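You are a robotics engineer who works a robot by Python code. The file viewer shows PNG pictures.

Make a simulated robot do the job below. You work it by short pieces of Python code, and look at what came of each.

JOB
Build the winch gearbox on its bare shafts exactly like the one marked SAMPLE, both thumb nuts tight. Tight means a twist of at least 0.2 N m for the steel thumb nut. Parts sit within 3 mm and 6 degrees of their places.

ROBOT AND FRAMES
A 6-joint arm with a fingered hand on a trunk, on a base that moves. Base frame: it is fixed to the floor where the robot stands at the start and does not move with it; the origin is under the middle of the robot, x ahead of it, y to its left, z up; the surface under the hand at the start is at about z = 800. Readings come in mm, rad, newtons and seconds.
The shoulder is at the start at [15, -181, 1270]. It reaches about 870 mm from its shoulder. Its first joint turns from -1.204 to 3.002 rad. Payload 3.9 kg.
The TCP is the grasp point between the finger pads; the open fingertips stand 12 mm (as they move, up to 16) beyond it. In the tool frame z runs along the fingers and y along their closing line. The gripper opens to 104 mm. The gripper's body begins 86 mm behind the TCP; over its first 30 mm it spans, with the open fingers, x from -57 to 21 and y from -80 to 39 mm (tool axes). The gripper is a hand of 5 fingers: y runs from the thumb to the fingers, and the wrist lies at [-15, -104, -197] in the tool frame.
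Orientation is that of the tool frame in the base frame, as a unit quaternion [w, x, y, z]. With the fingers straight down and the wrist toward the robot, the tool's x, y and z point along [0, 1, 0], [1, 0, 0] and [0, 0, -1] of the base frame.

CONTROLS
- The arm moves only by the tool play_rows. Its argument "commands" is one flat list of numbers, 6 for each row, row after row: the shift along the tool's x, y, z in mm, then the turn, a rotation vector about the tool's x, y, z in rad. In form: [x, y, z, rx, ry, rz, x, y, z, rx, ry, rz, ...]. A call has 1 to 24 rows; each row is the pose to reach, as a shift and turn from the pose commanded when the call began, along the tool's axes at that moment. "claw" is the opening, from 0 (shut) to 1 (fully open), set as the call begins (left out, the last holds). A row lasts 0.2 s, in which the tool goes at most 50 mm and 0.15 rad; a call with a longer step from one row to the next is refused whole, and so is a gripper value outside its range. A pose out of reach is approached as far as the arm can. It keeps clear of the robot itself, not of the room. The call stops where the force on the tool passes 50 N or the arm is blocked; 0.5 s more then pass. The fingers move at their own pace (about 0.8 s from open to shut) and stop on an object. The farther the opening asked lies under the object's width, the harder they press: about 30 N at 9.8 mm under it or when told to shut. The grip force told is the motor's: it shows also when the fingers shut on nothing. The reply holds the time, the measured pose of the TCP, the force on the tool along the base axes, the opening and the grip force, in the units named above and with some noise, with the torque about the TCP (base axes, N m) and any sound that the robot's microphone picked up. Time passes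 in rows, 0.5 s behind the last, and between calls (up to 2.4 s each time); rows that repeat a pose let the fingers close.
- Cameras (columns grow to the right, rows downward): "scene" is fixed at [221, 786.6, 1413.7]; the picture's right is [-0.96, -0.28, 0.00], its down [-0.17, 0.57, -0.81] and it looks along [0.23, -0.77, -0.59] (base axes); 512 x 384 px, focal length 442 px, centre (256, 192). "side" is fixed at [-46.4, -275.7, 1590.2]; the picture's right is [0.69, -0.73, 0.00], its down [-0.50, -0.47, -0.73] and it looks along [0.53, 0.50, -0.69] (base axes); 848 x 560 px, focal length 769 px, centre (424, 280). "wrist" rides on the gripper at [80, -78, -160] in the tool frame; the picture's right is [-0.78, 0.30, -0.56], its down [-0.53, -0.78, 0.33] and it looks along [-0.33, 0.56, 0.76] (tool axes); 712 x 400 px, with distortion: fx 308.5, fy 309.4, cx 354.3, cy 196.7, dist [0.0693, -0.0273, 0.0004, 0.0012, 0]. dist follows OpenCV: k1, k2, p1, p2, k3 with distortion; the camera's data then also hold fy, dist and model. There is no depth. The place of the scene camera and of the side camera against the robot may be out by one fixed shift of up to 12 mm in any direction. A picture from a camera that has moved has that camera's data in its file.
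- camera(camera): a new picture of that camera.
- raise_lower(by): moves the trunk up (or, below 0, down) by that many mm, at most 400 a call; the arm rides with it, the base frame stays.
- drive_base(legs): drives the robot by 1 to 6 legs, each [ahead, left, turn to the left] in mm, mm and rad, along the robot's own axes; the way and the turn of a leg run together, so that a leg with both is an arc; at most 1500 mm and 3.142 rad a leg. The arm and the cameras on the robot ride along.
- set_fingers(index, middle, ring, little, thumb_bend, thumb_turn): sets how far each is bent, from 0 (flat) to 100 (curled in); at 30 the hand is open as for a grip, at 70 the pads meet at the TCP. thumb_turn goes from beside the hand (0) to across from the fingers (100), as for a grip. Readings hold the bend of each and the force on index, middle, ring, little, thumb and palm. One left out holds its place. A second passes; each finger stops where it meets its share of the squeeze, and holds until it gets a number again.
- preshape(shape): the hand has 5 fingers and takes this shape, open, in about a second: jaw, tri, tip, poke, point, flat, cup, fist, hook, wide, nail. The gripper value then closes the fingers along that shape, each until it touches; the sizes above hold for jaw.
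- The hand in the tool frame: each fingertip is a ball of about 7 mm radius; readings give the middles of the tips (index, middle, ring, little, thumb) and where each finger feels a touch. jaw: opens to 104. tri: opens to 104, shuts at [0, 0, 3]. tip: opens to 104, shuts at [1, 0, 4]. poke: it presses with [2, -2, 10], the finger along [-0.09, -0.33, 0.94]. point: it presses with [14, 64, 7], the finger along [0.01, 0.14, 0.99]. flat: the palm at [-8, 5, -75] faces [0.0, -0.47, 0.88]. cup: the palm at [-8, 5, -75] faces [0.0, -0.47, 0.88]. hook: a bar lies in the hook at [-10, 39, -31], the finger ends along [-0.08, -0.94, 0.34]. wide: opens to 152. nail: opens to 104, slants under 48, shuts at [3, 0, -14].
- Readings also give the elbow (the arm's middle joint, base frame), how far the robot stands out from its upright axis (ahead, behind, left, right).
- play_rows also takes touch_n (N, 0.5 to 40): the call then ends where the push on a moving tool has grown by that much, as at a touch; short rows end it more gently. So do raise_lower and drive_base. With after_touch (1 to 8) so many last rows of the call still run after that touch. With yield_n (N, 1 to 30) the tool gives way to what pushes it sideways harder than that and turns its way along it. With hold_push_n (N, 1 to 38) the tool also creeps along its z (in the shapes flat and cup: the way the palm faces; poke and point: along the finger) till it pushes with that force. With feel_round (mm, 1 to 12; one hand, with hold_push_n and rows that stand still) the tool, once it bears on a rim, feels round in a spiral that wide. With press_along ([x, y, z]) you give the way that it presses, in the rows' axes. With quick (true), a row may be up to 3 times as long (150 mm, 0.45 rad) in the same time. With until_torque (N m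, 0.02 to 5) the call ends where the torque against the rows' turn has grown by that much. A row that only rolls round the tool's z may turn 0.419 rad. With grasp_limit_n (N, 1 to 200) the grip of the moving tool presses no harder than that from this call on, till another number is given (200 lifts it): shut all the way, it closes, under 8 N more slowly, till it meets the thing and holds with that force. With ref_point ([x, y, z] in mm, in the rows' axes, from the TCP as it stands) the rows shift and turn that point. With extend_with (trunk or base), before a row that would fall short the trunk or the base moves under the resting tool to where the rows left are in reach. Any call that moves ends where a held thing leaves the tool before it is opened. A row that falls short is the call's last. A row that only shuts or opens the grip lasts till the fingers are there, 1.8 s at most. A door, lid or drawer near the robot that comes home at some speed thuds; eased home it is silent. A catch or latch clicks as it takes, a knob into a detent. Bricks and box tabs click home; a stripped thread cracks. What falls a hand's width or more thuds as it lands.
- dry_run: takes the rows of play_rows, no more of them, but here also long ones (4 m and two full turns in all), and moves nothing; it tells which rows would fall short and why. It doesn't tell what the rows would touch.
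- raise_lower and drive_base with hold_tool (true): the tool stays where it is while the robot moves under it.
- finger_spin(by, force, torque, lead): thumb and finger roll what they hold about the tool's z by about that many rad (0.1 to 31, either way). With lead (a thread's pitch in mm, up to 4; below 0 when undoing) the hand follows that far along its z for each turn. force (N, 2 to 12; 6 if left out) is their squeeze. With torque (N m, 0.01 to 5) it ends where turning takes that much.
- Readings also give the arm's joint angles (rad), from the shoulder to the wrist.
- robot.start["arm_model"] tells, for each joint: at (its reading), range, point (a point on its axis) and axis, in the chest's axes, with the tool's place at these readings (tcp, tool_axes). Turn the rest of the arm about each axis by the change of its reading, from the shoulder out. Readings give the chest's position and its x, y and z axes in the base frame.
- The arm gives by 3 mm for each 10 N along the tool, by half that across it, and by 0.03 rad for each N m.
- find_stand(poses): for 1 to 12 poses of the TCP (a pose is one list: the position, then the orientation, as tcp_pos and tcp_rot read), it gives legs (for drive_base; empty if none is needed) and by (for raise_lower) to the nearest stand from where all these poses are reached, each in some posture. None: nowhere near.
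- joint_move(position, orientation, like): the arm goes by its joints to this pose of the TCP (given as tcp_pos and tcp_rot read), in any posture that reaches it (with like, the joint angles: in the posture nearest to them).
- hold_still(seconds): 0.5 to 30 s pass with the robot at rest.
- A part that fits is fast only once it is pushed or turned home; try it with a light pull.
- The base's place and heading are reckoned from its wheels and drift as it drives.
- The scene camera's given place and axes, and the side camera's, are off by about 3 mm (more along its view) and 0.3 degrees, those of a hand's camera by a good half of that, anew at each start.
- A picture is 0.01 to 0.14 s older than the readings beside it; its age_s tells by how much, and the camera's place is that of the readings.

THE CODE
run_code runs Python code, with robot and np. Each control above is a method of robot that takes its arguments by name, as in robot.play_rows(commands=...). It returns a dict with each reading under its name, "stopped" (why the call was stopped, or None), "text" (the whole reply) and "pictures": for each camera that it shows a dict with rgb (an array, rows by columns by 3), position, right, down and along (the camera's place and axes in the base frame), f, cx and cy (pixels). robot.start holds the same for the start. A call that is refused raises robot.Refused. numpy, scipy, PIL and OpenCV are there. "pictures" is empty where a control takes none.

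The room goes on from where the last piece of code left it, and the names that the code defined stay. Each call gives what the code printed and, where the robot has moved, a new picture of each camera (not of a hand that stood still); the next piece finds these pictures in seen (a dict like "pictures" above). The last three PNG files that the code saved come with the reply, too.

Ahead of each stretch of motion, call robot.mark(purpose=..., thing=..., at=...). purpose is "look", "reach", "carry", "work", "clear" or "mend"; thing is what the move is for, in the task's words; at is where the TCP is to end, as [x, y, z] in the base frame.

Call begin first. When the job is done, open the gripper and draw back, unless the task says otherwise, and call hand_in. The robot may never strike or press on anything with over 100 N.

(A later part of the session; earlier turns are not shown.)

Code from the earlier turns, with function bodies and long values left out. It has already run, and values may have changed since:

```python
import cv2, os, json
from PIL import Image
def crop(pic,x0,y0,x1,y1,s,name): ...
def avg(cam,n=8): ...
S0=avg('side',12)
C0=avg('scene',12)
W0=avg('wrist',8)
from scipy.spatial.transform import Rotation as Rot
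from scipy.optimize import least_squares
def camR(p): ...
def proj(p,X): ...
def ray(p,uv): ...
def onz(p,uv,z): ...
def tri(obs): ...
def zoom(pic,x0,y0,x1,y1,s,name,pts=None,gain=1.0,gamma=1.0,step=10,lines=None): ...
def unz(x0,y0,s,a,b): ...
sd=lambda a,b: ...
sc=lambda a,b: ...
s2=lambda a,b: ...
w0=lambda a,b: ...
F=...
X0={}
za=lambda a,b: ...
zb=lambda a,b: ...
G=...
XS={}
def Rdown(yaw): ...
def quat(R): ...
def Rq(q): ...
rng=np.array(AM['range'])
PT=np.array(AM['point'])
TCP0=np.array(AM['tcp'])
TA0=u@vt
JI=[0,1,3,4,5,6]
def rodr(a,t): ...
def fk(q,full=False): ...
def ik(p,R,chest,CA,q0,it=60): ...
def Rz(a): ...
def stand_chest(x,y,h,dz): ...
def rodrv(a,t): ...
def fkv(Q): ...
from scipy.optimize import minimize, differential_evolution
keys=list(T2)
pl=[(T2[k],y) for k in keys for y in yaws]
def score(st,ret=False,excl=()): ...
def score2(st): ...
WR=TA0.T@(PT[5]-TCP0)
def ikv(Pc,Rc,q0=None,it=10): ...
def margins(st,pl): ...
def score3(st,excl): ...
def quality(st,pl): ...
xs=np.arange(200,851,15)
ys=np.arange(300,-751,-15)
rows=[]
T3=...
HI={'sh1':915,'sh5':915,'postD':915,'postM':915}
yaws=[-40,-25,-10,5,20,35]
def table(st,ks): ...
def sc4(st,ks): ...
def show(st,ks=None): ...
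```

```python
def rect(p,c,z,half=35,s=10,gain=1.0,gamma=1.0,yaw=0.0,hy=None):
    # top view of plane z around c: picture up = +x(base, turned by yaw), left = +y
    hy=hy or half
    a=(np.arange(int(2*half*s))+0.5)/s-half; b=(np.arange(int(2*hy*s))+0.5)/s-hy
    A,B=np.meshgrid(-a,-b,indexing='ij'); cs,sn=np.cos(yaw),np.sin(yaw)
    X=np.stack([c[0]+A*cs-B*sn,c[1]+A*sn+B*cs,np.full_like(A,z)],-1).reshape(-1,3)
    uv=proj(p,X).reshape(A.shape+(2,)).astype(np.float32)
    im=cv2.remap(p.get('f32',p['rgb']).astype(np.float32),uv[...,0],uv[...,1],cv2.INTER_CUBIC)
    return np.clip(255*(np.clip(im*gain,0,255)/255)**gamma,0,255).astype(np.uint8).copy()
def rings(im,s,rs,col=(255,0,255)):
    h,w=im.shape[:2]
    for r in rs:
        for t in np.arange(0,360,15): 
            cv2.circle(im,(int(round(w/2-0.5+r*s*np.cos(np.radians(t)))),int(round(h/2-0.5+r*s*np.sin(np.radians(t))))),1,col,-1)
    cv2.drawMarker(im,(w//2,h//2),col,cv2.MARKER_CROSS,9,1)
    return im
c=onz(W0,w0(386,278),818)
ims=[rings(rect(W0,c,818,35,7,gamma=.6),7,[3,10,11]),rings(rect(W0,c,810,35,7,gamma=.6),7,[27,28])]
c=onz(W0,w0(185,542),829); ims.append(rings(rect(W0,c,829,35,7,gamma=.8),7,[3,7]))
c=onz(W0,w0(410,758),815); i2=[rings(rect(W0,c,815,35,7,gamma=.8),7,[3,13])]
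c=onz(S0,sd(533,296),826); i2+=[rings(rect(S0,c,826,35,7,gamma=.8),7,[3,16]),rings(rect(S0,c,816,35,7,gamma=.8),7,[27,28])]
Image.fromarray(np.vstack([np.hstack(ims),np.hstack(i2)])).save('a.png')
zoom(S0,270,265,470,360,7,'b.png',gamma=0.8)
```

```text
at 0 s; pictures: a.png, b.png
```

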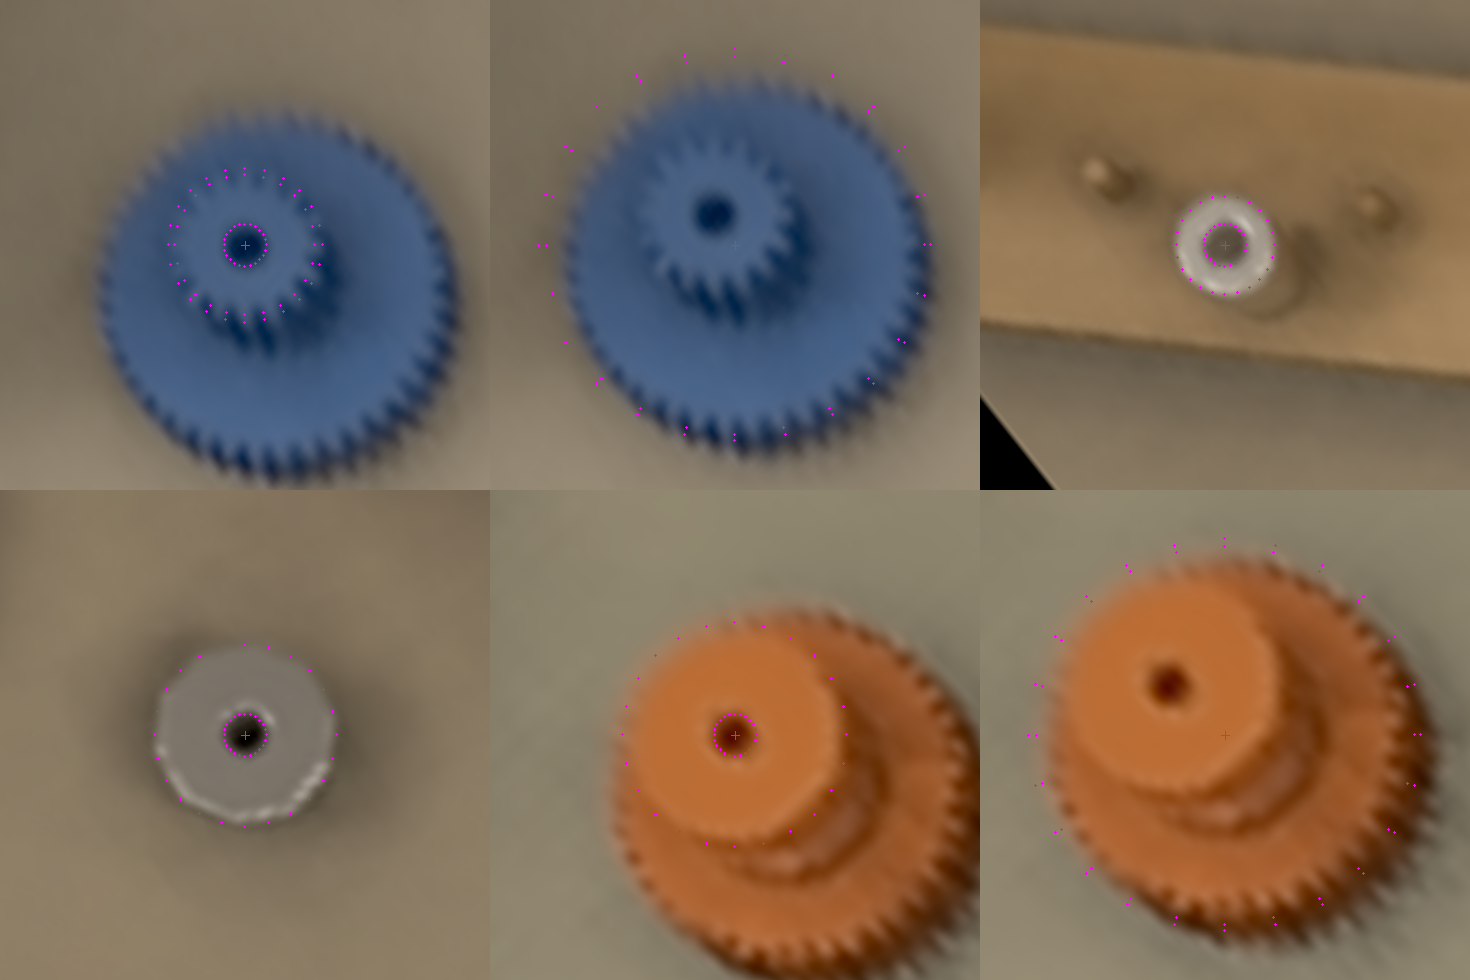

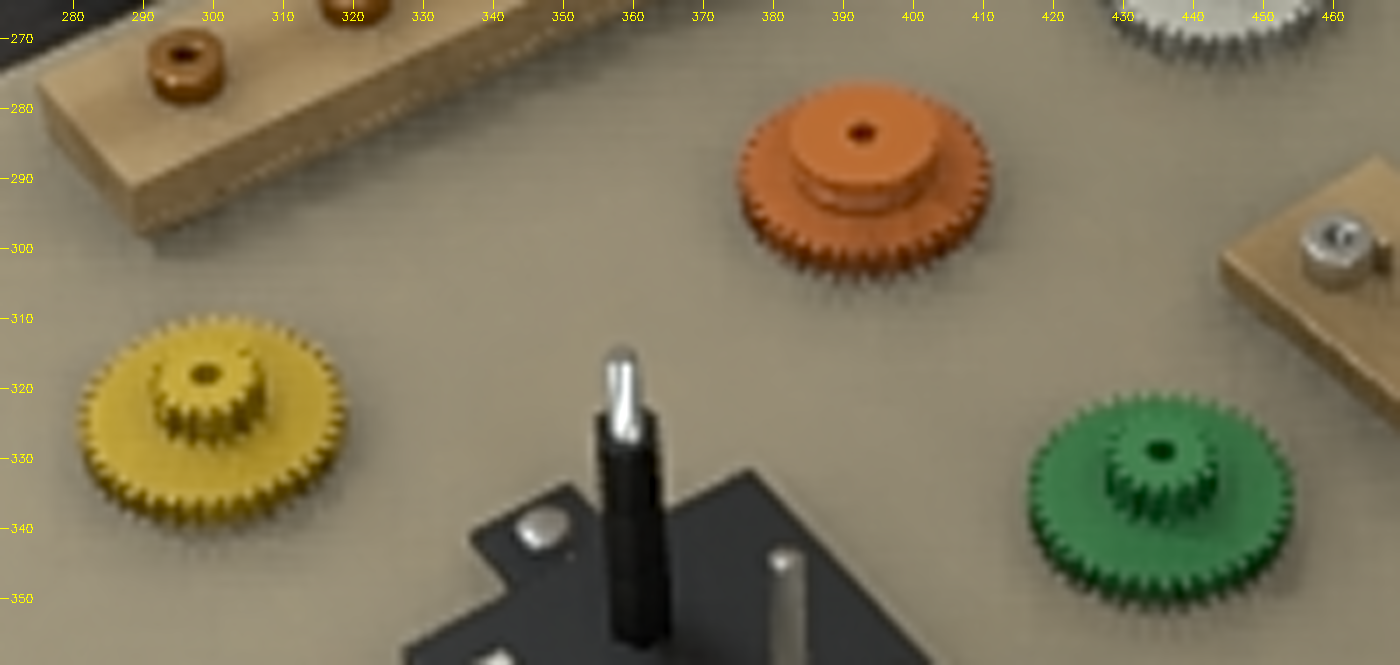

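```python
def circ(c,r,z,a0=0,a1=360,n=48):
    t=np.radians(np.linspace(a0,a1,n)); return np.stack([c[0]+r*np.cos(t),c[1]+r*np.sin(t),np.full(n,z)],1)
for cam,idx,box,s,name,ang in [(S0,0,(480,105,610,225),10,'a.png',(130,300)),(C0,1,(45,115,140,210),13,'b.png',(90,260))]:
    L=[]
    for k in range(5):
        top=XS[f'B{k+1}'][2]; c=onz(cam,G[f'B{k+1}'][idx],top); zb_=top-72
        L+= [proj(cam,circ(c,26.2,zb_+9*k,*ang)),proj(cam,circ(c,26.2,zb_+9*k+8,*ang)),proj(cam,circ(c,7,zb_,*ang))]
        if k<4: L+=[proj(cam,circ(c,7,zb_+9*k+19,*ang)),proj(cam,circ(c,7,zb_+55,*ang))]
        else: L+=[proj(cam,circ(c,15,zb_+55,*ang))]
    a=zoom(cam,*box,s,None,gamma=0.7,lines=L); b=zoom(cam,*box,s,None,gamma=0.7)
    Image.fromarray(cv2.addWeighted(a,0.45,b,0.55,0)).save(name)
```

```text
at 0 s; pictures: a.png, b.png
```

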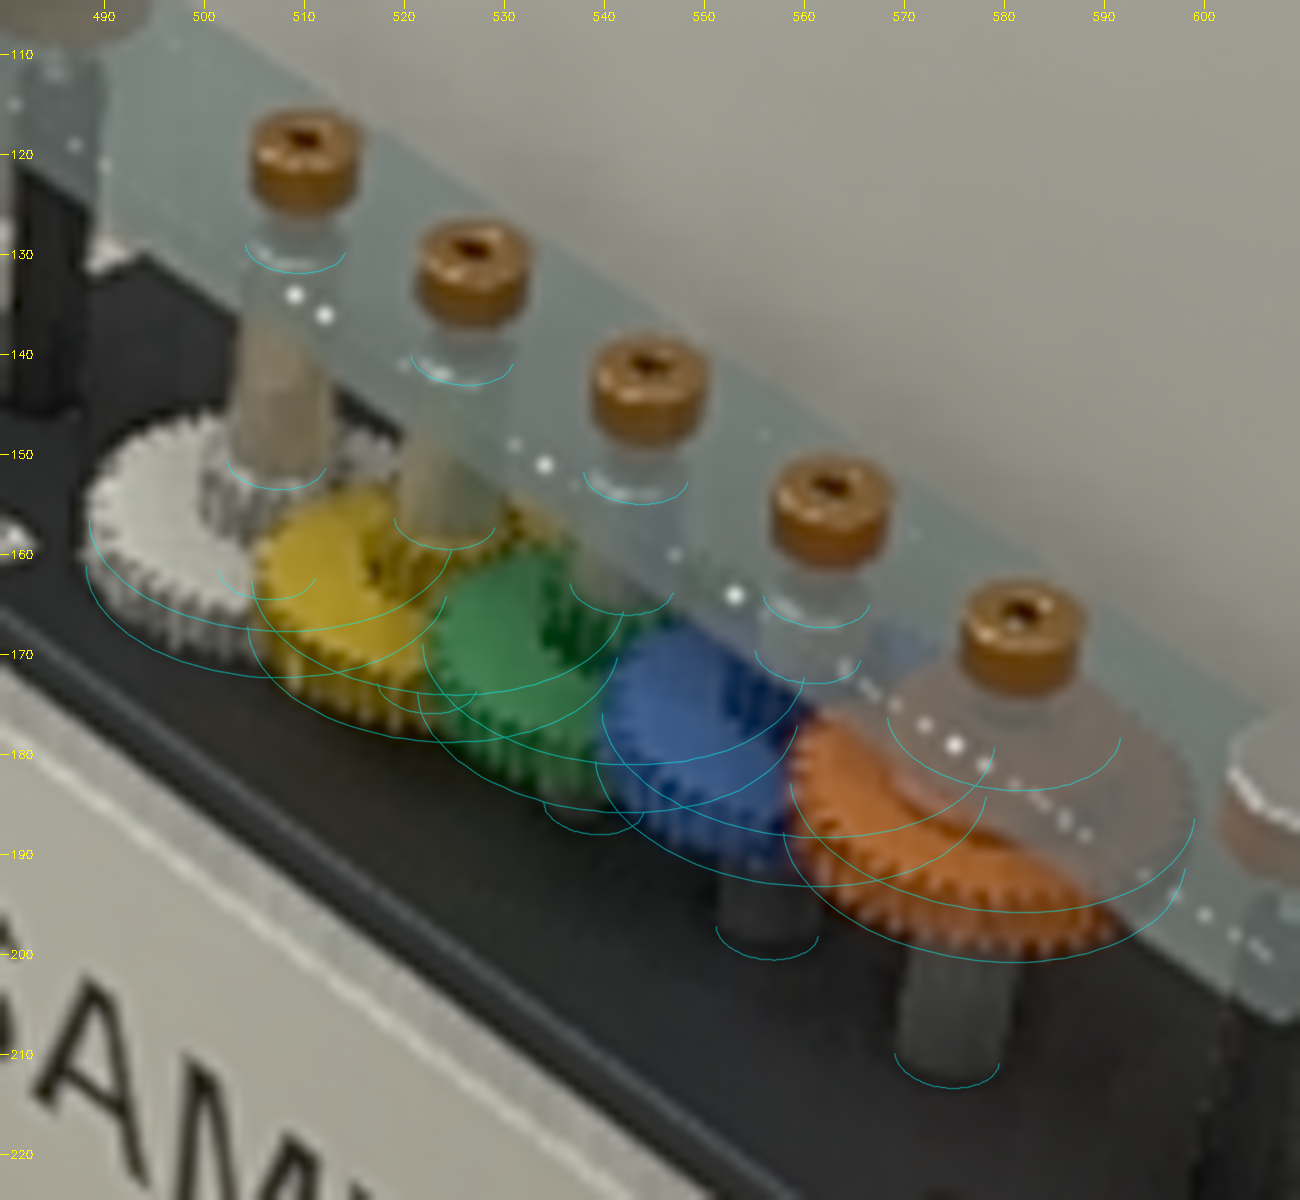

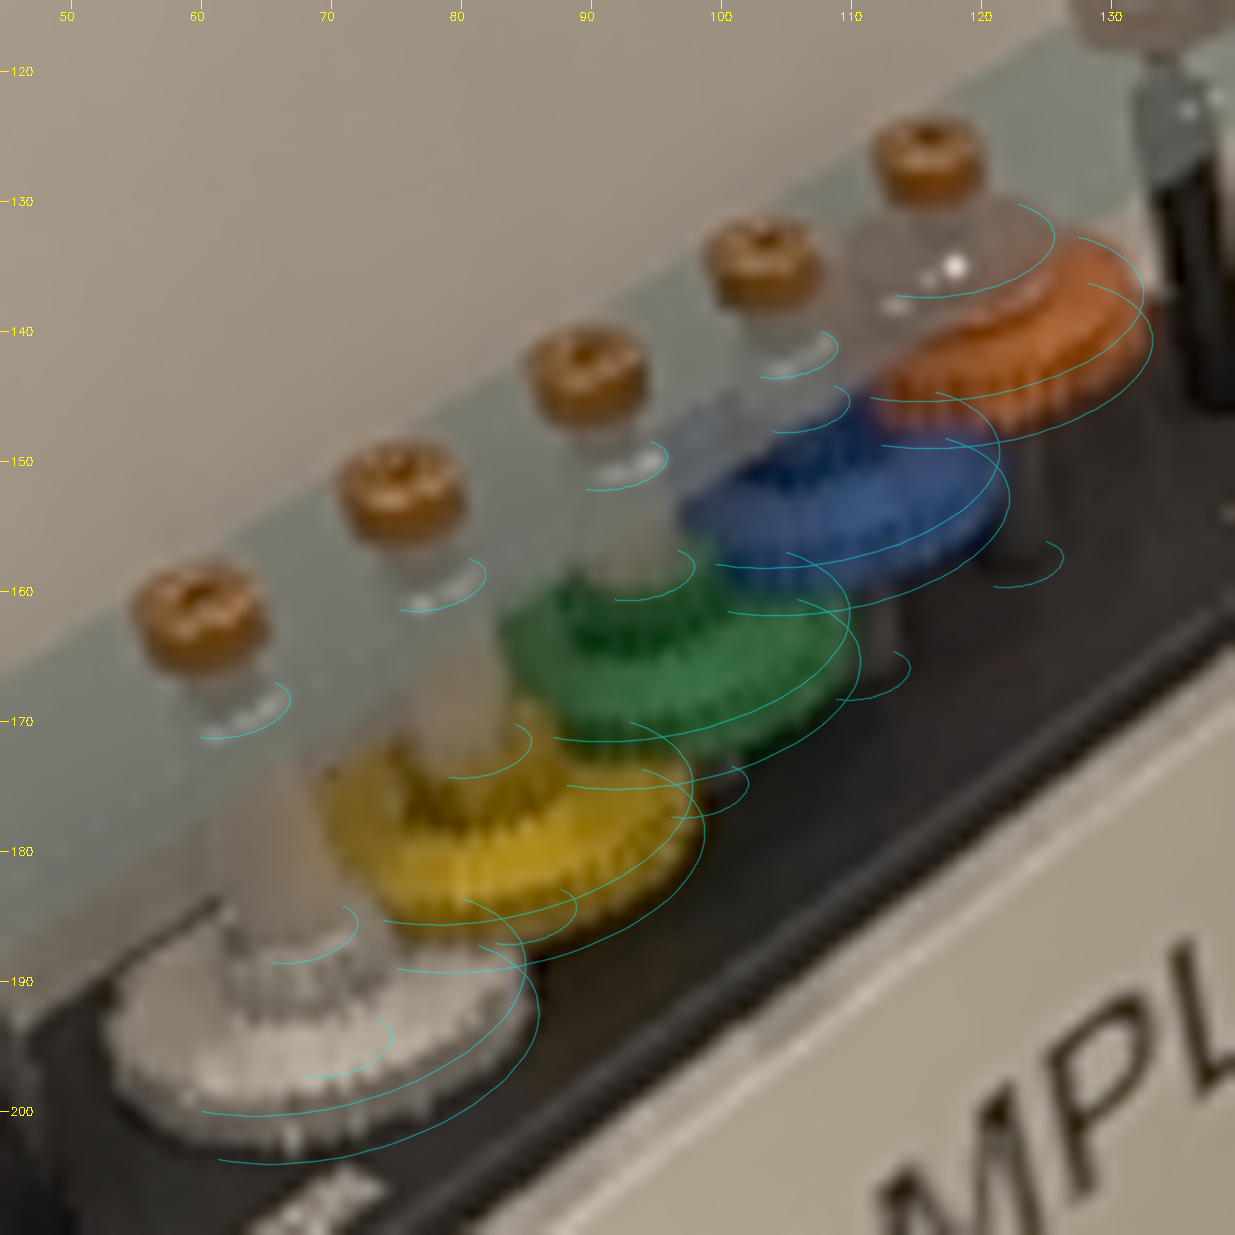

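```python
yaws=[-40,-25,-10,5,20,35,50]
def sc5(st,ks,dzs):
    m=np.max([table((st[0],st[1],st[2],d),ks) for d in dzs],0)
    b=np.array([m[i,2] if ks[i][:2] in('sh','pl') else m[i].max() for i in range(len(ks))])
    return -b.min()-0.15*np.minimum(b,0.4).mean()
for ks,dzs in ((['b5','b1','white','yellow','blue','sh1','sh5','sp1','sp8','plate'],(70,)),(['b5','b1','white','yellow','blue','sh1','sh5','sp1','sp8','plate'],(70,-40)),(['sh1','sh5','sp1','sp8','plate','blue'],(40,))):
    r=differential_evolution(sc5,[(-250,60),(50,600),(-0.4,0.8)],args=(ks,dzs),maxiter=18,popsize=9,seed=3,polish=False)
    print(ks,r.fun)
    for d in dzs: show(list(r.x)+[d])
```

```text
['b5', 'b1', 'white', 'yellow', 'blue', 'sh1', 'sh5', 'sp1', 'sp8', 'plate'] -0.1797204404712064
[-101.17  218.59    0.54   70.  ] [-40, -25, -10, 5, 20, 35, 50]
b5       -0.38 -0.29 -0.23  0.12  0.26  0.26 -0.07
b1       -0.03 -0.04 -0.04 -0.02  0.02  0.07  0.14
white    -0.31 -0.25  0.10  0.28  0.34  0.27 -0.22
yellow   -0.08 -0.09 -0.08 -0.06 -0.00  0.07  0.16
nutA     -0.44 -0.43 -0.43 -0.36 -0.53 -0.53 -0.53
blue     -0.22  0.15  0.22  0.11 -0.26 -0.35 -0.50
postD     0.32  0.27  0.05 -0.30 -0.37 -0.39 -0.45
postM     0.09  0.10  0.14  0.21  0.30  0.42  0.48
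sh1       0.18  0.21  0.27  0.36  0.40  0.38  0.39
sh5       0.33  0.33  0.28  0.26  0.08 -0.25 -0.26
sp1       0.42  0.45  0.49  0.54  0.59  0.66  0.71
sp8       0.65  0.82  0.69  0.56  0.47  0.48  0.52
plate     0.59  0.45  0.14 -0.26 -0.29 -0.27 -0.23
nutB      0.44  0.18 -0.22 -0.21 -0.28  0.05  0.27
['b5', 'b1', 'white', 'yellow', 'blue', 'sh1', 'sh5', 'sp1', 'sp8', 'plate'] -0.350100966185281
[-161.1   195.93    0.62   70.  ] [-40, -25, -10, 5, 20, 35, 50]
b5       -0.53 -0.53 -0.44 -0.39 -0.39 -0.42 -0.48
b1       -0.03  0.11  0.12  0.15  0.19  0.24  0.30
white    -0.53 -0.47 -0.39 -0.37 -0.38 -0.42 -0.48
yellow    0.09  0.09  0.10  0.13  0.19  0.26  0.34
nutA     -0.53 -0.53 -0.53 -0.53 -0.53 -0.53 -0.53
blue     -0.46 -0.42 -0.42 -0.43 -0.36 -0.53 -0.53
postD     0.35  0.38  0.09 -0.31 -0.34 -0.37 -0.34
postM     0.26  0.28  0.32  0.39  0.47  0.56  0.64
sh1       0.35  0.38  0.44  0.50  0.55  0.53  0.54
sh5       0.30  0.45  0.40  0.38  0.15 -0.25 -0.24
sp1       0.26  0.49  0.57  0.62  0.67  0.62  0.46
sp8       0.70  0.81  0.74  0.64  0.57  0.54  0.42
plate     0.60  0.56  0.33  0.07 -0.07 -0.26  0.01
nutB      0.56  0.42  0.26  0.16  0.19  0.29 -0.05
[-161.1   195.93    0.62  -40.  ] [-40, -25, -10, 5, 20, 35, 50]
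b5       -0.38 -0.29 -0.23  0.19  0.30  0.27 -0.01
b1        0.07  0.07  0.08  0.10  0.15  0.21  0.28
white    -0.31 -0.23  0.22  0.38  0.41  0.32 -0.21
yellow    0.03  0.03  0.04  0.08  0.14  0.22  0.32
nutA     -0.40 -0.37 -0.38 -0.31 -0.44 -0.53 -0.53
blue      0.04  0.28  0.33  0.26 -0.21 -0.32 -0.47
postD    -0.23 -0.36 -0.40 -0.53 -0.53 -0.53 -0.53
postM     0.15  0.24  0.29  0.31  0.32  0.34  0.38
sh1       0.10  0.17  0.22  0.26  0.32  0.31  0.33
sh5      -0.05  0.13 -0.28 -0.38 -0.45 -0.41 -0.53
sp1       0.42  0.49  0.56  0.61  0.64  0.65  0.64
sp8       0.45  0.35 -0.23 -0.36 -0.35 -0.26  0.10
plate    -0.30 -0.41 -0.50 -0.53 -0.53 -0.53 -0.48
nutB     -0.41 -0.51 -0.53 -0.53 -0.53 -0.40 -0.29
['sh1', 'sh5', 'sp1', 'sp8', 'plate', 'blue'] -0.25241570280303083
[-2.8090e+01  3.6381e+02  1.6000e-01  4.0000e+01] [-40, -25, -10, 5, 20, 35, 50]
b5       -0.03 -0.03 -0.01  0.03  0.08  0.14  0.20
b1       -0.39 -0.41 -0.41 -0.38 -0.31 -0.22 -0.12
white     0.13  0.15  0.19  0.24  0.30  0.36  0.42
yellow   -0.45 -0.46 -0.44 -0.37 -0.26 -0.13 -0.01
nutA     -0.51 -0.52 -0.53 -0.39 -0.53 -0.53 -0.53
blue      0.08  0.21  0.16 -0.22 -0.29 -0.44 -0.53
postD     0.25 -0.27 -0.35 -0.41 -0.40 -0.37 -0.39
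postM    -0.14 -0.10 -0.02  0.09  0.24  0.28  0.31
sh1       0.04  0.10  0.21  0.24  0.22  0.23  0.27
sh5       0.27  0.22  0.21 -0.27 -0.31 -0.28 -0.40
sp1       0.24  0.28  0.34  0.41  0.48  0.55  0.56
sp8       0.71  0.84  0.89  0.81  0.76  0.66  0.49
plate     0.62  0.53  0.33  0.19  0.17  0.30  0.46
nutB      0.76  0.66  0.58  0.55  0.47  0.06 -0.32
at 0 s; pictures: none, as the robot has not moved
```

```python
yaws=[-40,-25,-10,5,20,35,50]
show([-125,210,0.57,60])
LOG={}
def avg(cam,n=6):
    acc=None; ps=[];rs=[]
    for i in range(n):
        p=robot.camera(camera=cam)['pictures'][cam]
        acc=p['rgb'].astype(np.float32) if acc is None else acc+p['rgb']
        ps.append(p['position']); rs.append(camR(p))
    q=dict(p); q['rgb']=np.clip(acc/n+0.5,0,255).astype(np.uint8); q['f32']=acc/n
    q['position']=np.mean(ps,0); u,_,vt=np.linalg.svd(np.mean(rs,0)); R=u@vt; q['right'],q['down'],q['along']=R; q['pstd']=np.std(ps,0)
    return q
LAST=[robot.start]
def rec(r,quiet=False):
    LAST[0]=r
    if not quiet:
        R=Rq(r['tcp_rot']); 
        print('t',r['clock'],'stop:',r['stopped'],'tcp',np.round(r['tcp_pos'],1),'yaw %.1f'%np.degrees(np.arctan2(R[1,1],R[0,1])),'tilt',np.round(R[:2,2],3),'F',r['force'],'w',r['width'],'gf',r['gripper_force'],'ff',r['finger forces'])
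    return r
robot.mark(purpose='reach',thing='the spacers and the bare shafts',at=[434,254,1066])
r=rec(robot.drive_base(legs=[[-60,238,0.57]])); print(r['text'])
```

```text
[-125.    210.      0.57   60.  ] [-40, -25, -10, 5, 20, 35, 50]
b5       -0.47 -0.33 -0.27 -0.23 -0.22 -0.22 -0.26
b1        0.02  0.02  0.02  0.05  0.08  0.14  0.20
white    -0.32 -0.29 -0.24 -0.07  0.04 -0.22 -0.27
yellow   -0.02 -0.03 -0.02  0.01  0.07  0.14  0.23
nutA     -0.53 -0.50 -0.50 -0.35 -0.53 -0.53 -0.53
blue     -0.28 -0.24 -0.22 -0.23 -0.29 -0.41 -0.53
postD     0.33  0.28 -0.24 -0.34 -0.39 -0.44 -0.38
postM     0.16  0.17  0.21  0.28  0.38  0.48  0.51
sh1       0.25  0.28  0.34  0.43  0.43  0.41  0.42
sh5       0.28  0.35  0.29  0.28 -0.22 -0.26 -0.30
sp1       0.46  0.49  0.53  0.57  0.63  0.69  0.74
sp8       0.64  0.79  0.67  0.54  0.46  0.47  0.51
plate     0.57  0.39 -0.03 -0.28 -0.26 -0.31 -0.24
nutB      0.41  0.14 -0.25 -0.23 -0.32  0.06  0.28
t 2.6 stop: None tcp [ 428.8  255.8 1064.6] yaw 32.8 tilt [-0.002  0.001] F [1.3, -0.1, -0.4] w 103.6 gf 0.0 ff [0.0, 0.0, 0.1, 0.1, 0.0, 0.1]
clock: 2.6
tcp_pos: [428.8, 255.8, 1064.6]
tcp_rot: [-0.001, 0.479, 0.878, 0.0]
force: [1.3, -0.1, -0.4]
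wrist_torque: [-0.03, -0.01, -0.01]
width: 103.6
gripper_force: 0.0
shape: jaw
bend: [30.0, 30.0, 30.0, 30.0, 30.0, 97.0]
finger forces: [0.0, 0.0, 0.1, 0.1, 0.0, 0.1]
fingertips: [[6.3, 58.5, 2.7], [-11.0, 58.7, 3.5], [-27.7, 58.7, 0.4], [-42.9, 56.4, -18.8], [-0.1, -58.9, 2.8]]
joint angles: [0.578, 0.159, 0.0, 2.098, 0.176, -2.005, 0.089]
elbow: [179.4, 131.7, 1011.0]
trunk travel left (down, up): [-373.0, 84.0]
robot x, y, heading: [-126.6, 209.9, 0.571]
stands out: [568.0, 308.0, 289.0, 325.0]
chest position: [-144.9, 198.4, 1269.3]
chest axes: [[0.8416, 0.5396, -0.0211], [-0.5397, 0.8419, 0.0022], [0.019, 0.0096, 0.9998]]
at 3 s; pictures: scene, wrist, side
```

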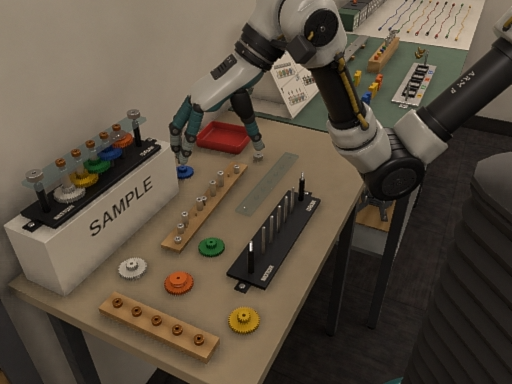

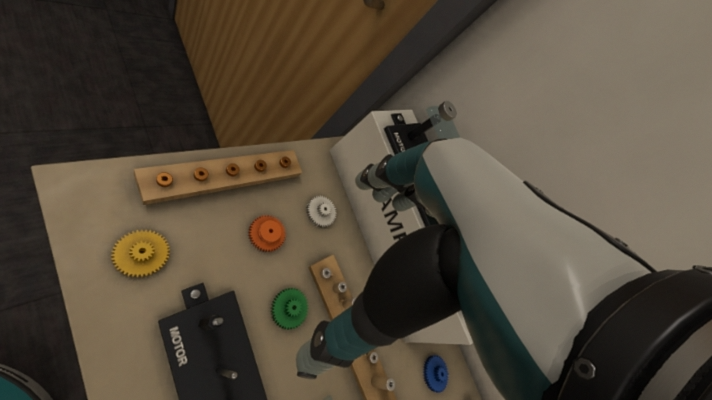

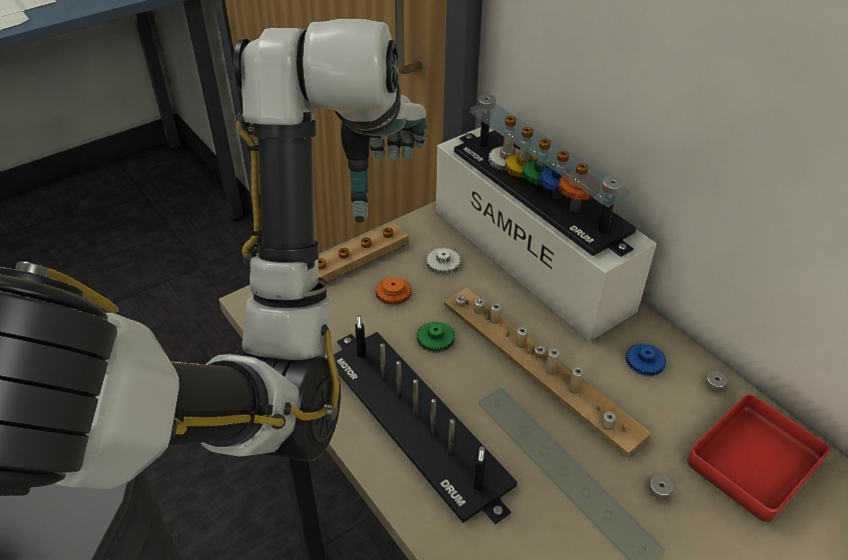

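```python
W1=avg('wrist',8); S1=avg('side',8); print(W1['pstd'],W1['position'])
off=np.array([-2,-4,-6])
pts=[proj(W1,X0[k]+off)[0] for k in X0]
zoom(W1,100,140,360,400,5,'a.png',pts=pts,gamma=0.8,step=20)
zoom(W1,300,250,470,400,7,'b.png',pts=pts,gamma=0.8,step=20)
zoom(S1,470,340,750,560,5,'c.png',gamma=0.9,step=20)
```

```text
[0.00000000e+00 5.68434189e-14 0.00000000e+00] [ 321.3  281.9 1225.8]
at 3 s; pictures: a.png, b.png, c.png
```

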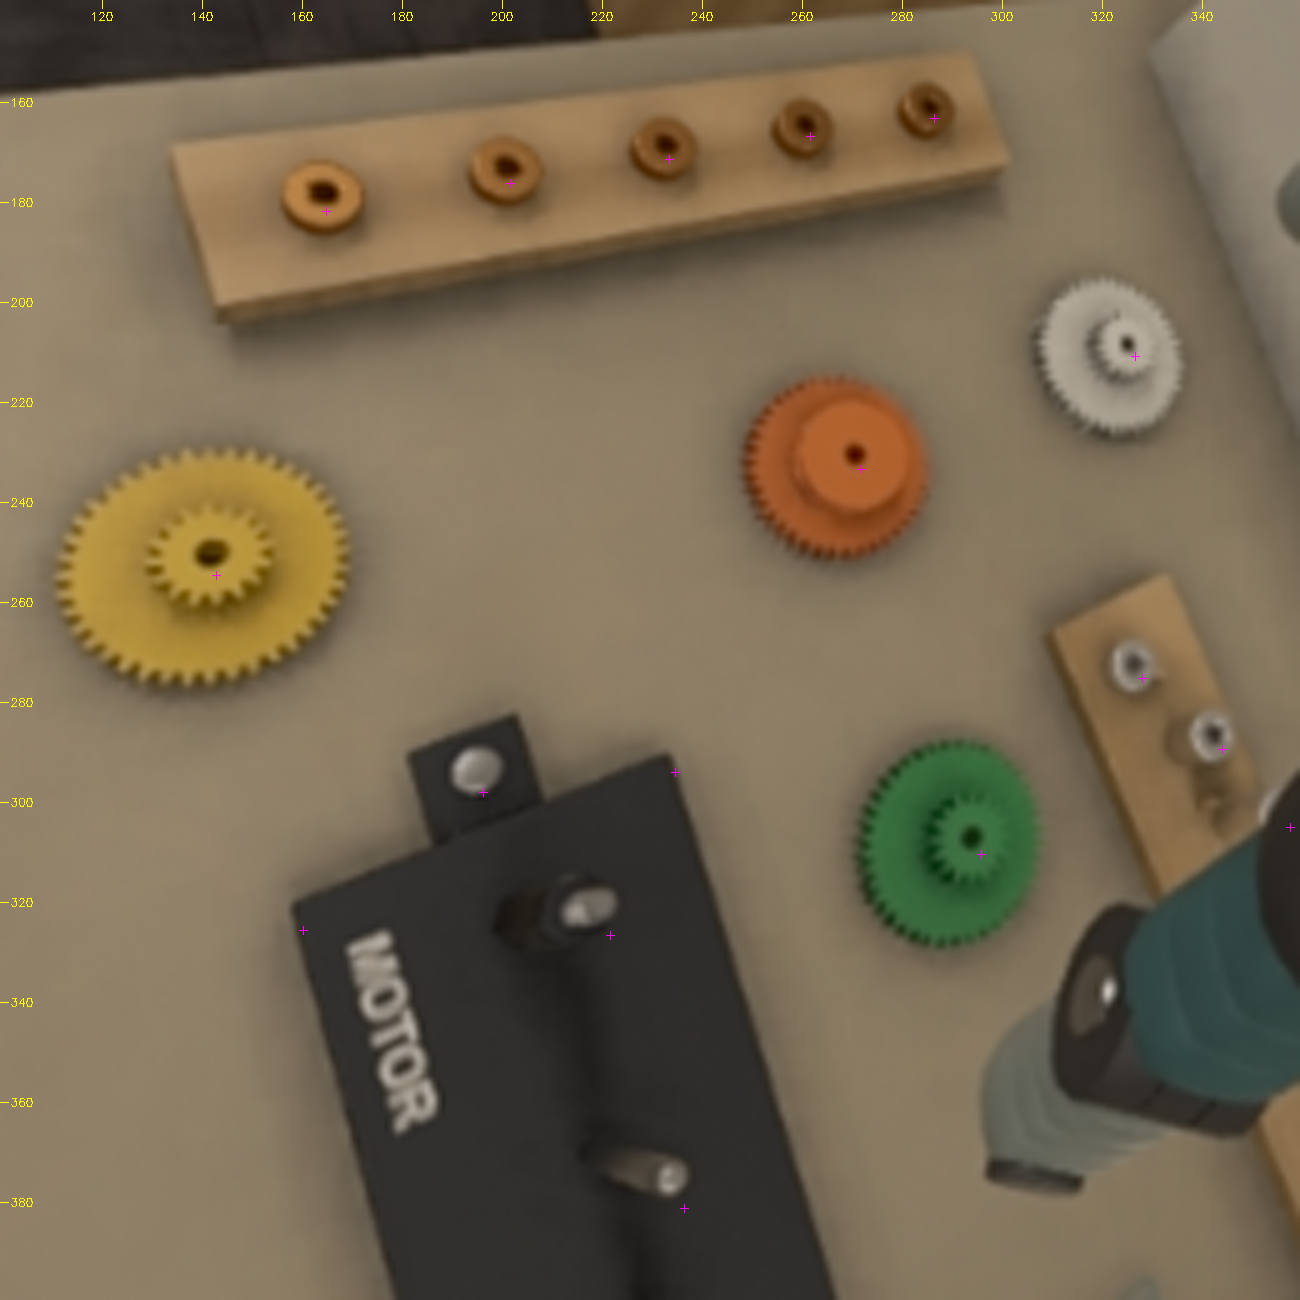

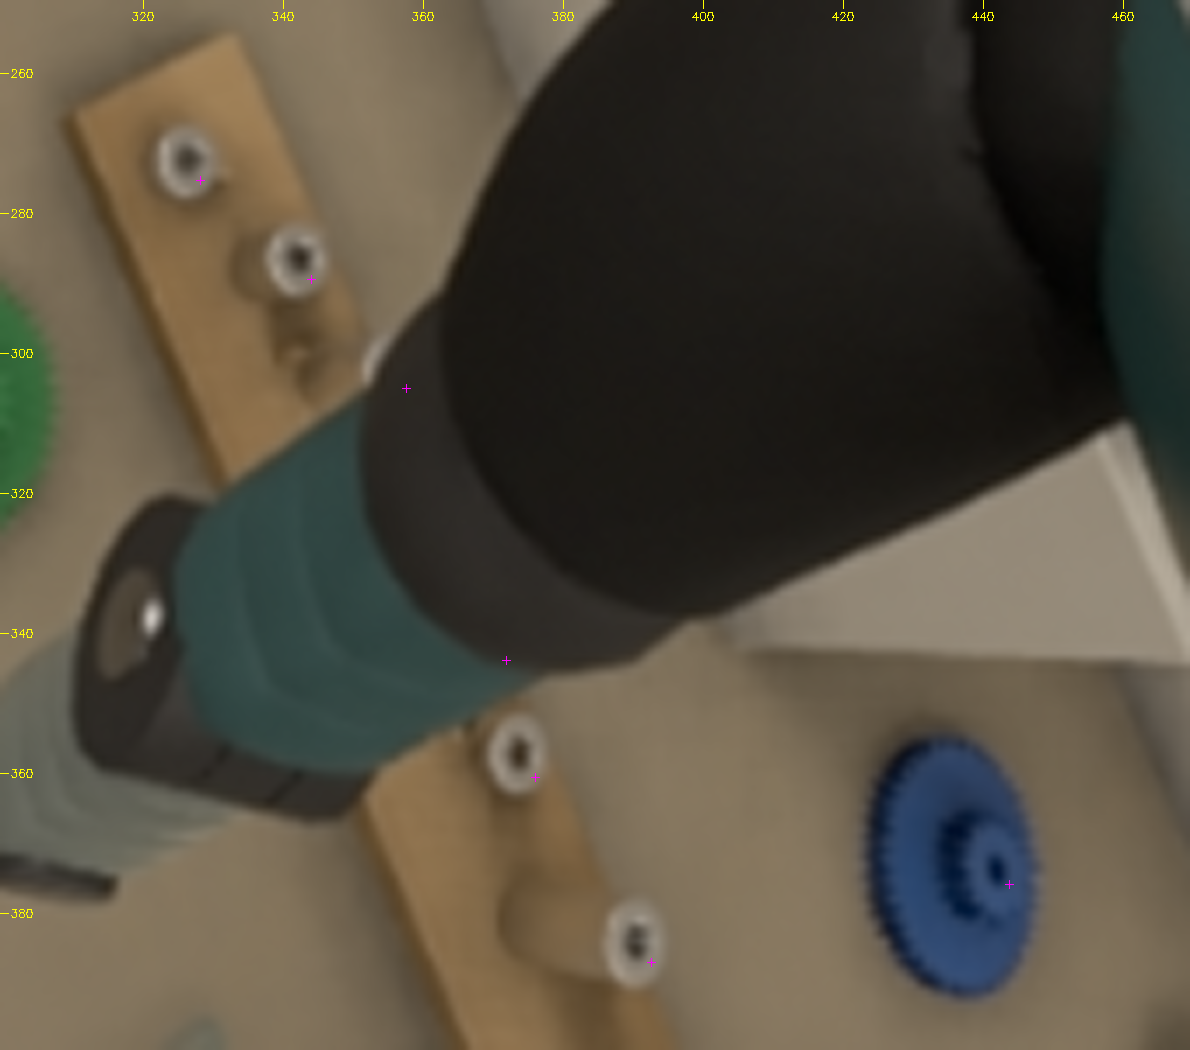

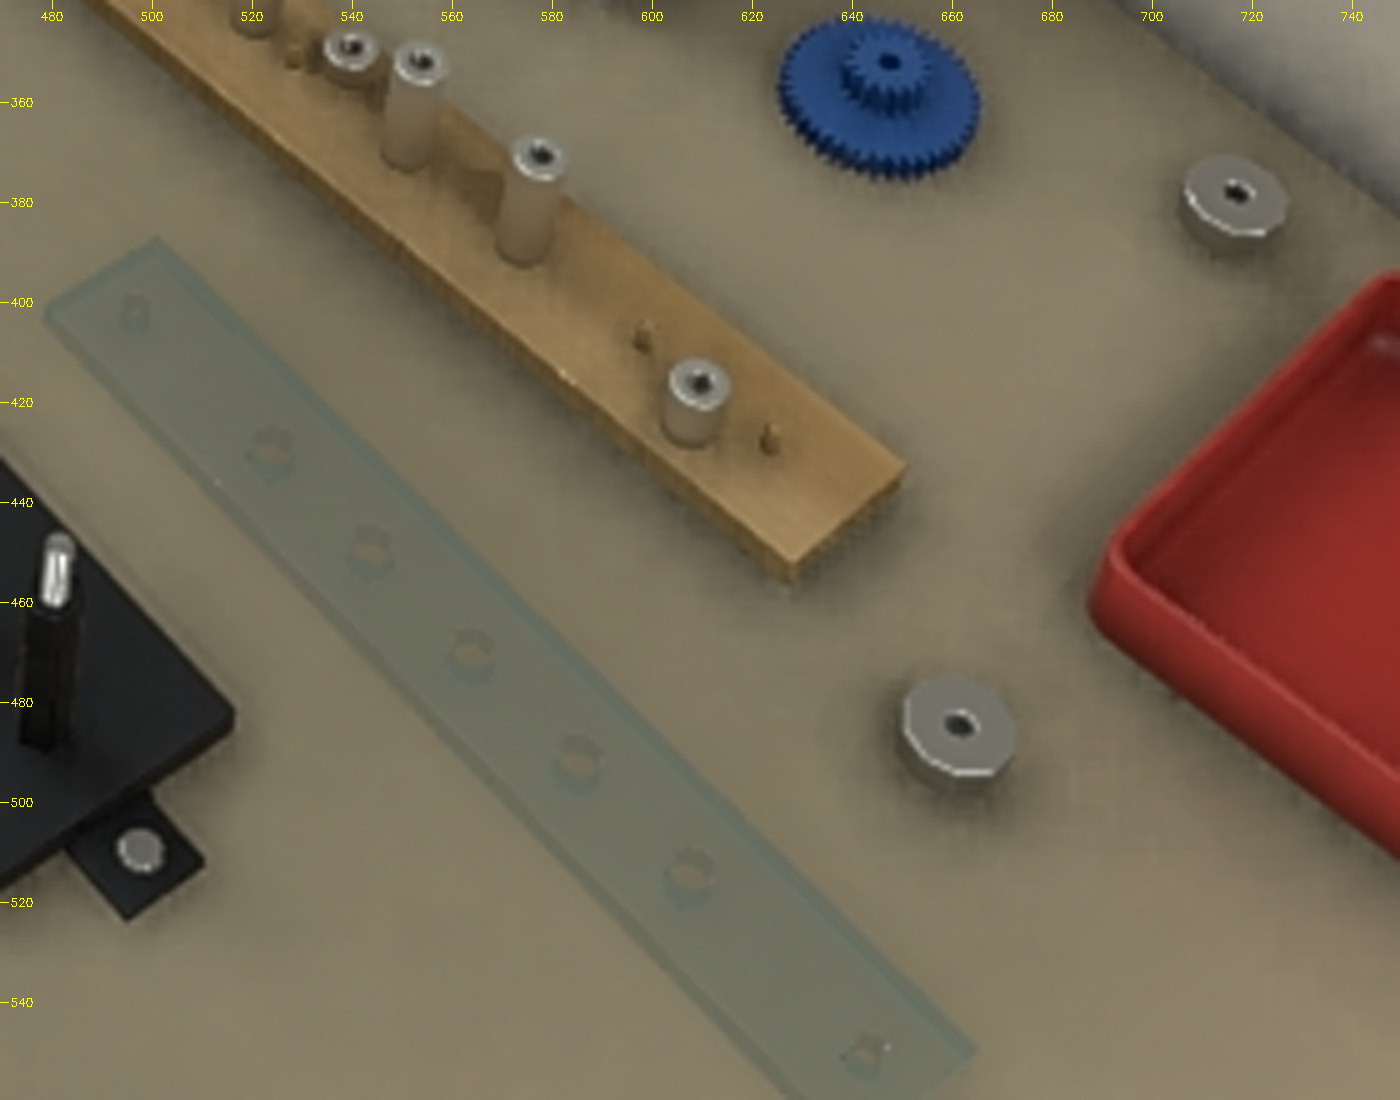

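```python
PICS={'S':(S0,'side',None),'C':(C0,'scene',None),'W0':(W0,'wrist',0),'W1':(W1,'wrist',1)}
CUR=[1]
OBS=[]
for k,(a,b) in F.items():
    sg=0.6 if k.startswith(('post','corner')) else 0.35
    OBS+= [('S',k,a,sg),('C',k,b,sg)]
for k,(a,b) in G.items(): OBS+= [('S','s_'+k,a,0.5),('C','s_'+k,b,0.5)]
for k,uv in {'blue':w0(386,278),'nutA':w0(624,375),'sp8':w0(185,542),'sp7':w0(4,363),'nutB':w0(410,758)}.items(): OBS.append(('W0',k,uv,0.4))
sc_=lambda a,b:unz(470,340,5,a,b)
OBS+=[('C','nutB',sc(841,222),0.4),('S','nutB',sc_(959,725),0.35)]
wa=lambda a,b:unz(100,140,5,a,b); wb=lambda a,b:unz(300,250,7,a,b)
for k,uv in {'b1':wa(323,192),'b2':wa(507,166),'b3':wa(666,144),'b4':wa(805,124),'b5':wa(929,106),'white':wa(1128,343),'orange':wa(855,454),'yellow':wa(211,553),'green':wa(972,837),'screwM':wa(477,769),'sh1':wa(672,1177),'sp1':wb(187,161),'sp2':wb(298,259),'sp5':wb(518,754),'sp6':wb(636,943),'blue':wb(996,869)}.items(): OBS.append(('W1',k,uv,0.35))
OBS+=[('W1','postM',wa(597,904),0.6),('W1','cornerMa',wa(291,905),0.6),('W1','cornerMb',wa(668,754),0.6)]
XP={k:v+np.array([0,-2,-6.]) for k,v in X0.items()}; XP.update({'s_'+k:v+np.array([0,-2,-6.]) for k,v in XS.items()}); XP['nutB']=np.array([488,-148,812.])
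CAL={'side':np.zeros(6),'scene':np.zeros(6),'wrist':np.zeros(6)}; STD={0:np.zeros(3),1:np.zeros(3)}; PN={}
def adj(p,d):   # d in camera axes: shift, turn
    R=camR(p); q=dict(p); q['position']=np.array(p['position'])+d[:3]@R
    R2=Rot.from_rotvec(d[3:]).as_matrix().T@R; q['right'],q['down'],q['along']=R2; return q
def shift_stand(p,s):
    q=dict(p); Rr=Rz(s[2]); c=np.array([450,130,0.]); q['position']=Rr@(p['position']-c)+c+[s[0],s[1],0]
    q['right'],q['down'],q['along']=camR(p)@Rr.T; return q
def fixed(name,CAL_=None,STD_=None,PN_=None):
    CAL_=CAL_ or CAL; STD_=STD_ or STD; PN_=PN if PN_ is None else PN_
    p,cam,st=PICS[name]; q=adj(p,CAL_[cam]+PN_.get(name,0))
    if st is not None and st!=CUR[0]: q=shift_stand(q,STD_[st])
    return q
def cal(p,cam='wrist'): return adj(p,CAL[cam])
EXTRA=[]
def structure(X):
    r=[]
    def same(ks,s,dz=None):
        ks2=[k for k in ks if k in X]; z=np.array([X[k][2]-(dz[ks.index(k)] if dz else 0) for k in ks2]); r.extend((z-z.mean())/s)
    same(['white','yellow','green','blue'],0.1); same([f'b{i}' for i in range(1,6)],0.1); same([f'sh{i}' for i in range(1,6)],0.05); same(['postM','postD'],0.1); same(['nutA','nutB'],0.1)
    same(['screwM','screwD'],0.1); same(['cornerMa','cornerMb','cornerDa'],0.1); same([f's_B{i}' for i in range(1,6)],0.1); same(['s_nutM','s_nutD'],0.1); same(['s_screwM','s_screwD'],0.1)
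    same([f'sp{i}' for i in range(1,9)],0.3,[9,18,27,27,9,36,36,18]); same(['sp1','sp5'],.05); same(['sp2','sp8'],.05); same(['sp3','sp4'],.05); same(['sp6','sp7'],.05)
    for i in (2,3,4): r.extend((X[f'sh{i-1}']+X[f'sh{i+1}']-2*X[f'sh{i}'])[:2]/0.05)
    d=X['sh1']-X['sh5']; d=d/np.linalg.norm(d)
    for k in ('postM','postD','screwM','screwD'): r.append(np.cross(d,X[k]-X['sh3'])[2]/0.1)
    for f in EXTRA: r.extend(f(X))
    return r
def BA(verbose=True):
    pk=sorted({o[1] for o in OBS}); wk=[n for n,v in PICS.items() if v[1]=='wrist']; sk=[s for s in STD if s!=CUR[0]]
    x0=np.r_[CAL['side'],CAL['scene'],CAL['wrist'],np.ravel([STD[s] for s in sk]),np.ravel([PN.get(n,np.zeros(6)) for n in wk]),np.ravel([XP[k] for k in pk])]
    def unpack(x):
        C={'side':x[:6],'scene':x[6:12],'wrist':x[12:18]}; i=18
        S={s:x[i+3*j:i+3*j+3] for j,s in enumerate(sk)}; i+=3*len(sk); S[CUR[0]]=np.zeros(3)
        N={n:x[i+6*j:i+6*j+6] for j,n in enumerate(wk)}; i+=6*len(wk)
        return C,S,N,{k:x[i+3*j:i+3*j+3] for j,k in enumerate(pk)}
    by={n:[o for o in OBS if o[0]==n] for n in PICS}
    def fun(x,rep=False):
        C,S,N,X=unpack(x); r=[]
        for n,os_ in by.items():
            if not os_: continue
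            e=proj(fixed(n,C,S,N),[X[o[1]] for o in os_])-np.array([o[2] for o in os_])
            if rep: print(n,'rms %.2f'%np.sqrt((e**2).mean()),[(o[1],np.round(a,1).tolist()) for o,a in zip(os_,e) if np.abs(a).max()>2.2*o[3]])
            r.extend((e/np.array([o[3] for o in os_])[:,None]).ravel())
        ts=C['side'][:3]@camR(S0); tc=C['scene'][:3]@camR(C0)
        r.extend((ts-tc)/5); r.extend((ts+tc)/2/9); r.extend(C['side'][3:]/0.007); r.extend(C['scene'][3:]/0.007)
        r.extend(C['wrist']/[1.5,1.5,2,.003,.003,.003])
        for s in sk: r.extend(S[s]/[6,6,0.01])
        for n in wk: r.extend(N[n]/[.3,.3,.3,.0012,.0012,.0012])
        r.extend(structure(X)); return np.array(r)
    sol=least_squares(fun,x0,x_scale='jac',loss='soft_l1',f_scale=2,max_nfev=25)
    C,S,N,X=unpack(sol.x); CAL.update(C); STD.update(S); PN.update(N); XP.update(X)
    if verbose:
        fun(sol.x,True)
        for k,v in C.items(): print(k,np.round(v[:3],1),np.round(v[3:],4))
        print({s:np.round(v,3) for s,v in S.items()})
    return sol
sol=BA()
for k in sorted(XP): print(k,np.round(XP[k],1))
```

```text
S rms 0.14 []
C rms 0.19 [('screwD', [-0.8, -0.0])]
W0 rms 0.18 []
W1 rms 0.11 []
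side [-3.   2.8  6.7] [-0.0011  0.0038  0.0001]
scene [-0.2  9.3 -1.9] [0.0008 0.0045 0.0024]
wrist [ 0.2  0.2 -0.3] [ 0.0009 -0.0002 -0.0005]
{0: array([-3.382e+00,  2.390e+00, -1.000e-03]), 1: array([0., 0., 0.])}
b1 [419.  419.5 825. ]
b2 [458.3 412.3 825. ]
b3 [497.5 405.1 825. ]
b4 [536.8 398.  825. ]
b5 [576.3 390.8 825. ]
blue [643.5 -27.5 816.9]
cornerDa [299.4  -7.1 806.8]
cornerMa [351.4 277.7 806.8]
cornerMb [429.2 263.3 806.8]
green [481.5 202.9 816.9]
nutA [ 669.2 -115.   813.4]
nutB [ 483.9 -144.2  813.4]
orange [504.5 307.4 817. ]
postD [342.4   8.5 881.8]
postM [386.4 248.7 881.8]
s_B1 [ 711.9  278.2 1009.7]
s_B2 [ 705.5  243.9 1009.7]
s_B3 [ 699.3  209.4 1009.7]
s_B4 [ 693.   174.9 1009.7]
s_B5 [ 686.7  140.5 1009.7]
s_nutD [ 677.3   88.9 1016.3]
s_nutM [ 721.6  329.4 1016.3]
s_screwD [671.6  54.5 935.7]
s_screwM [727.3 364.2 935.8]
screwD [336.  -26.4 805. ]
screwM [392.7 283.4 805. ]
sh1 [377.  197.1 875.2]
sh2 [370.7 162.6 875.2]
sh3 [364.4 128.1 875.2]
sh4 [358.   93.7 875.2]
sh5 [351.7  59.2 875.2]
sp1 [546.5 214.9 820. ]
sp2 [552.8 186.6 829. ]
sp3 [554.6 159.1 838. ]
sp4 [544.  105.9 838. ]
sp5 [547.2  77.  820. ]
sp6 [534.9  48.8 846.9]
sp7 [530.7   8.7 846.9]
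sp8 [512.6 -52.5 829. ]
white [602.4 298.6 816.9]
yellow [367.2 352.6 816.9]
at 3 s; pictures: none, as the robot has not moved
```

```python
robot.mark(purpose='reach',thing='18 mm spacer',at=[513,-50,880])
r=rec(robot.raise_lower(by=65,hold_tool=True))
r=rec(robot.preshape(shape='tri')); print(r['text'])
Ca=avg('scene',6); Sa=avg('side',4); Wa=avg('wrist',3)
zoom(Ca,150,40,290,180,8,'a.png',gamma=0.7); zoom(Sa,310,60,470,240,6,'b.png',gamma=0.7)
```

```text
t 4.4 stop: None tcp [ 428.9  255.8 1064.1] yaw 32.6 tilt [-0.004  0.002] F [-0.3, 0.6, -0.7] w 103.6 gf 0.1 ff [0.1, 0.0, 0.1, 0.0, 0.0, 0.0]
t 5.3 stop: None tcp [ 428.7  255.8 1064.7] yaw 32.6 tilt [-0.004  0.002] F [-0.1, 0.7, -0.3] w 101.9 gf 0.0 ff [0.0, 0.0, 0.0, 0.0, 0.0, 0.1]
clock: 5.3
tcp_pos: [428.7, 255.8, 1064.7]
tcp_rot: [-0.002, 0.48, 0.877, 0.0]
force: [-0.1, 0.7, -0.3]
wrist_torque: [-0.01, 0.01, 0.0]
width: 101.9
gripper_force: 0.0
shape: tri
bend: [31.0, 30.0, 93.0, 93.0, 30.0, 97.0]
finger forces: [0.0, 0.0, 0.0, 0.0, 0.0, 0.1]
fingertips: [[9.6, 57.9, 2.5], [-9.9, 59.2, 3.4], [-25.4, -8.4, -52.1], [-37.1, -9.0, -57.1], [-0.1, -58.9, 2.8]]
joint angles: [0.415, 0.147, 0.0, 2.049, 0.147, -1.812, 0.07]
elbow: [140.1, 111.3, 1046.3]
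trunk travel left (down, up): [-438.0, 19.0]
robot x, y, heading: [-126.6, 209.9, 0.571]
stands out: [568.0, 308.0, 289.0, 325.0]
chest position: [-148.3, 195.1, 1332.6]
chest axes: [[0.8419, 0.5397, -0.0025], [-0.5397, 0.8419, 0.0023], [0.0034, -0.0006, 1.0]]
at 5 s; pictures: scene, wrist, side, a.png, b.png
```

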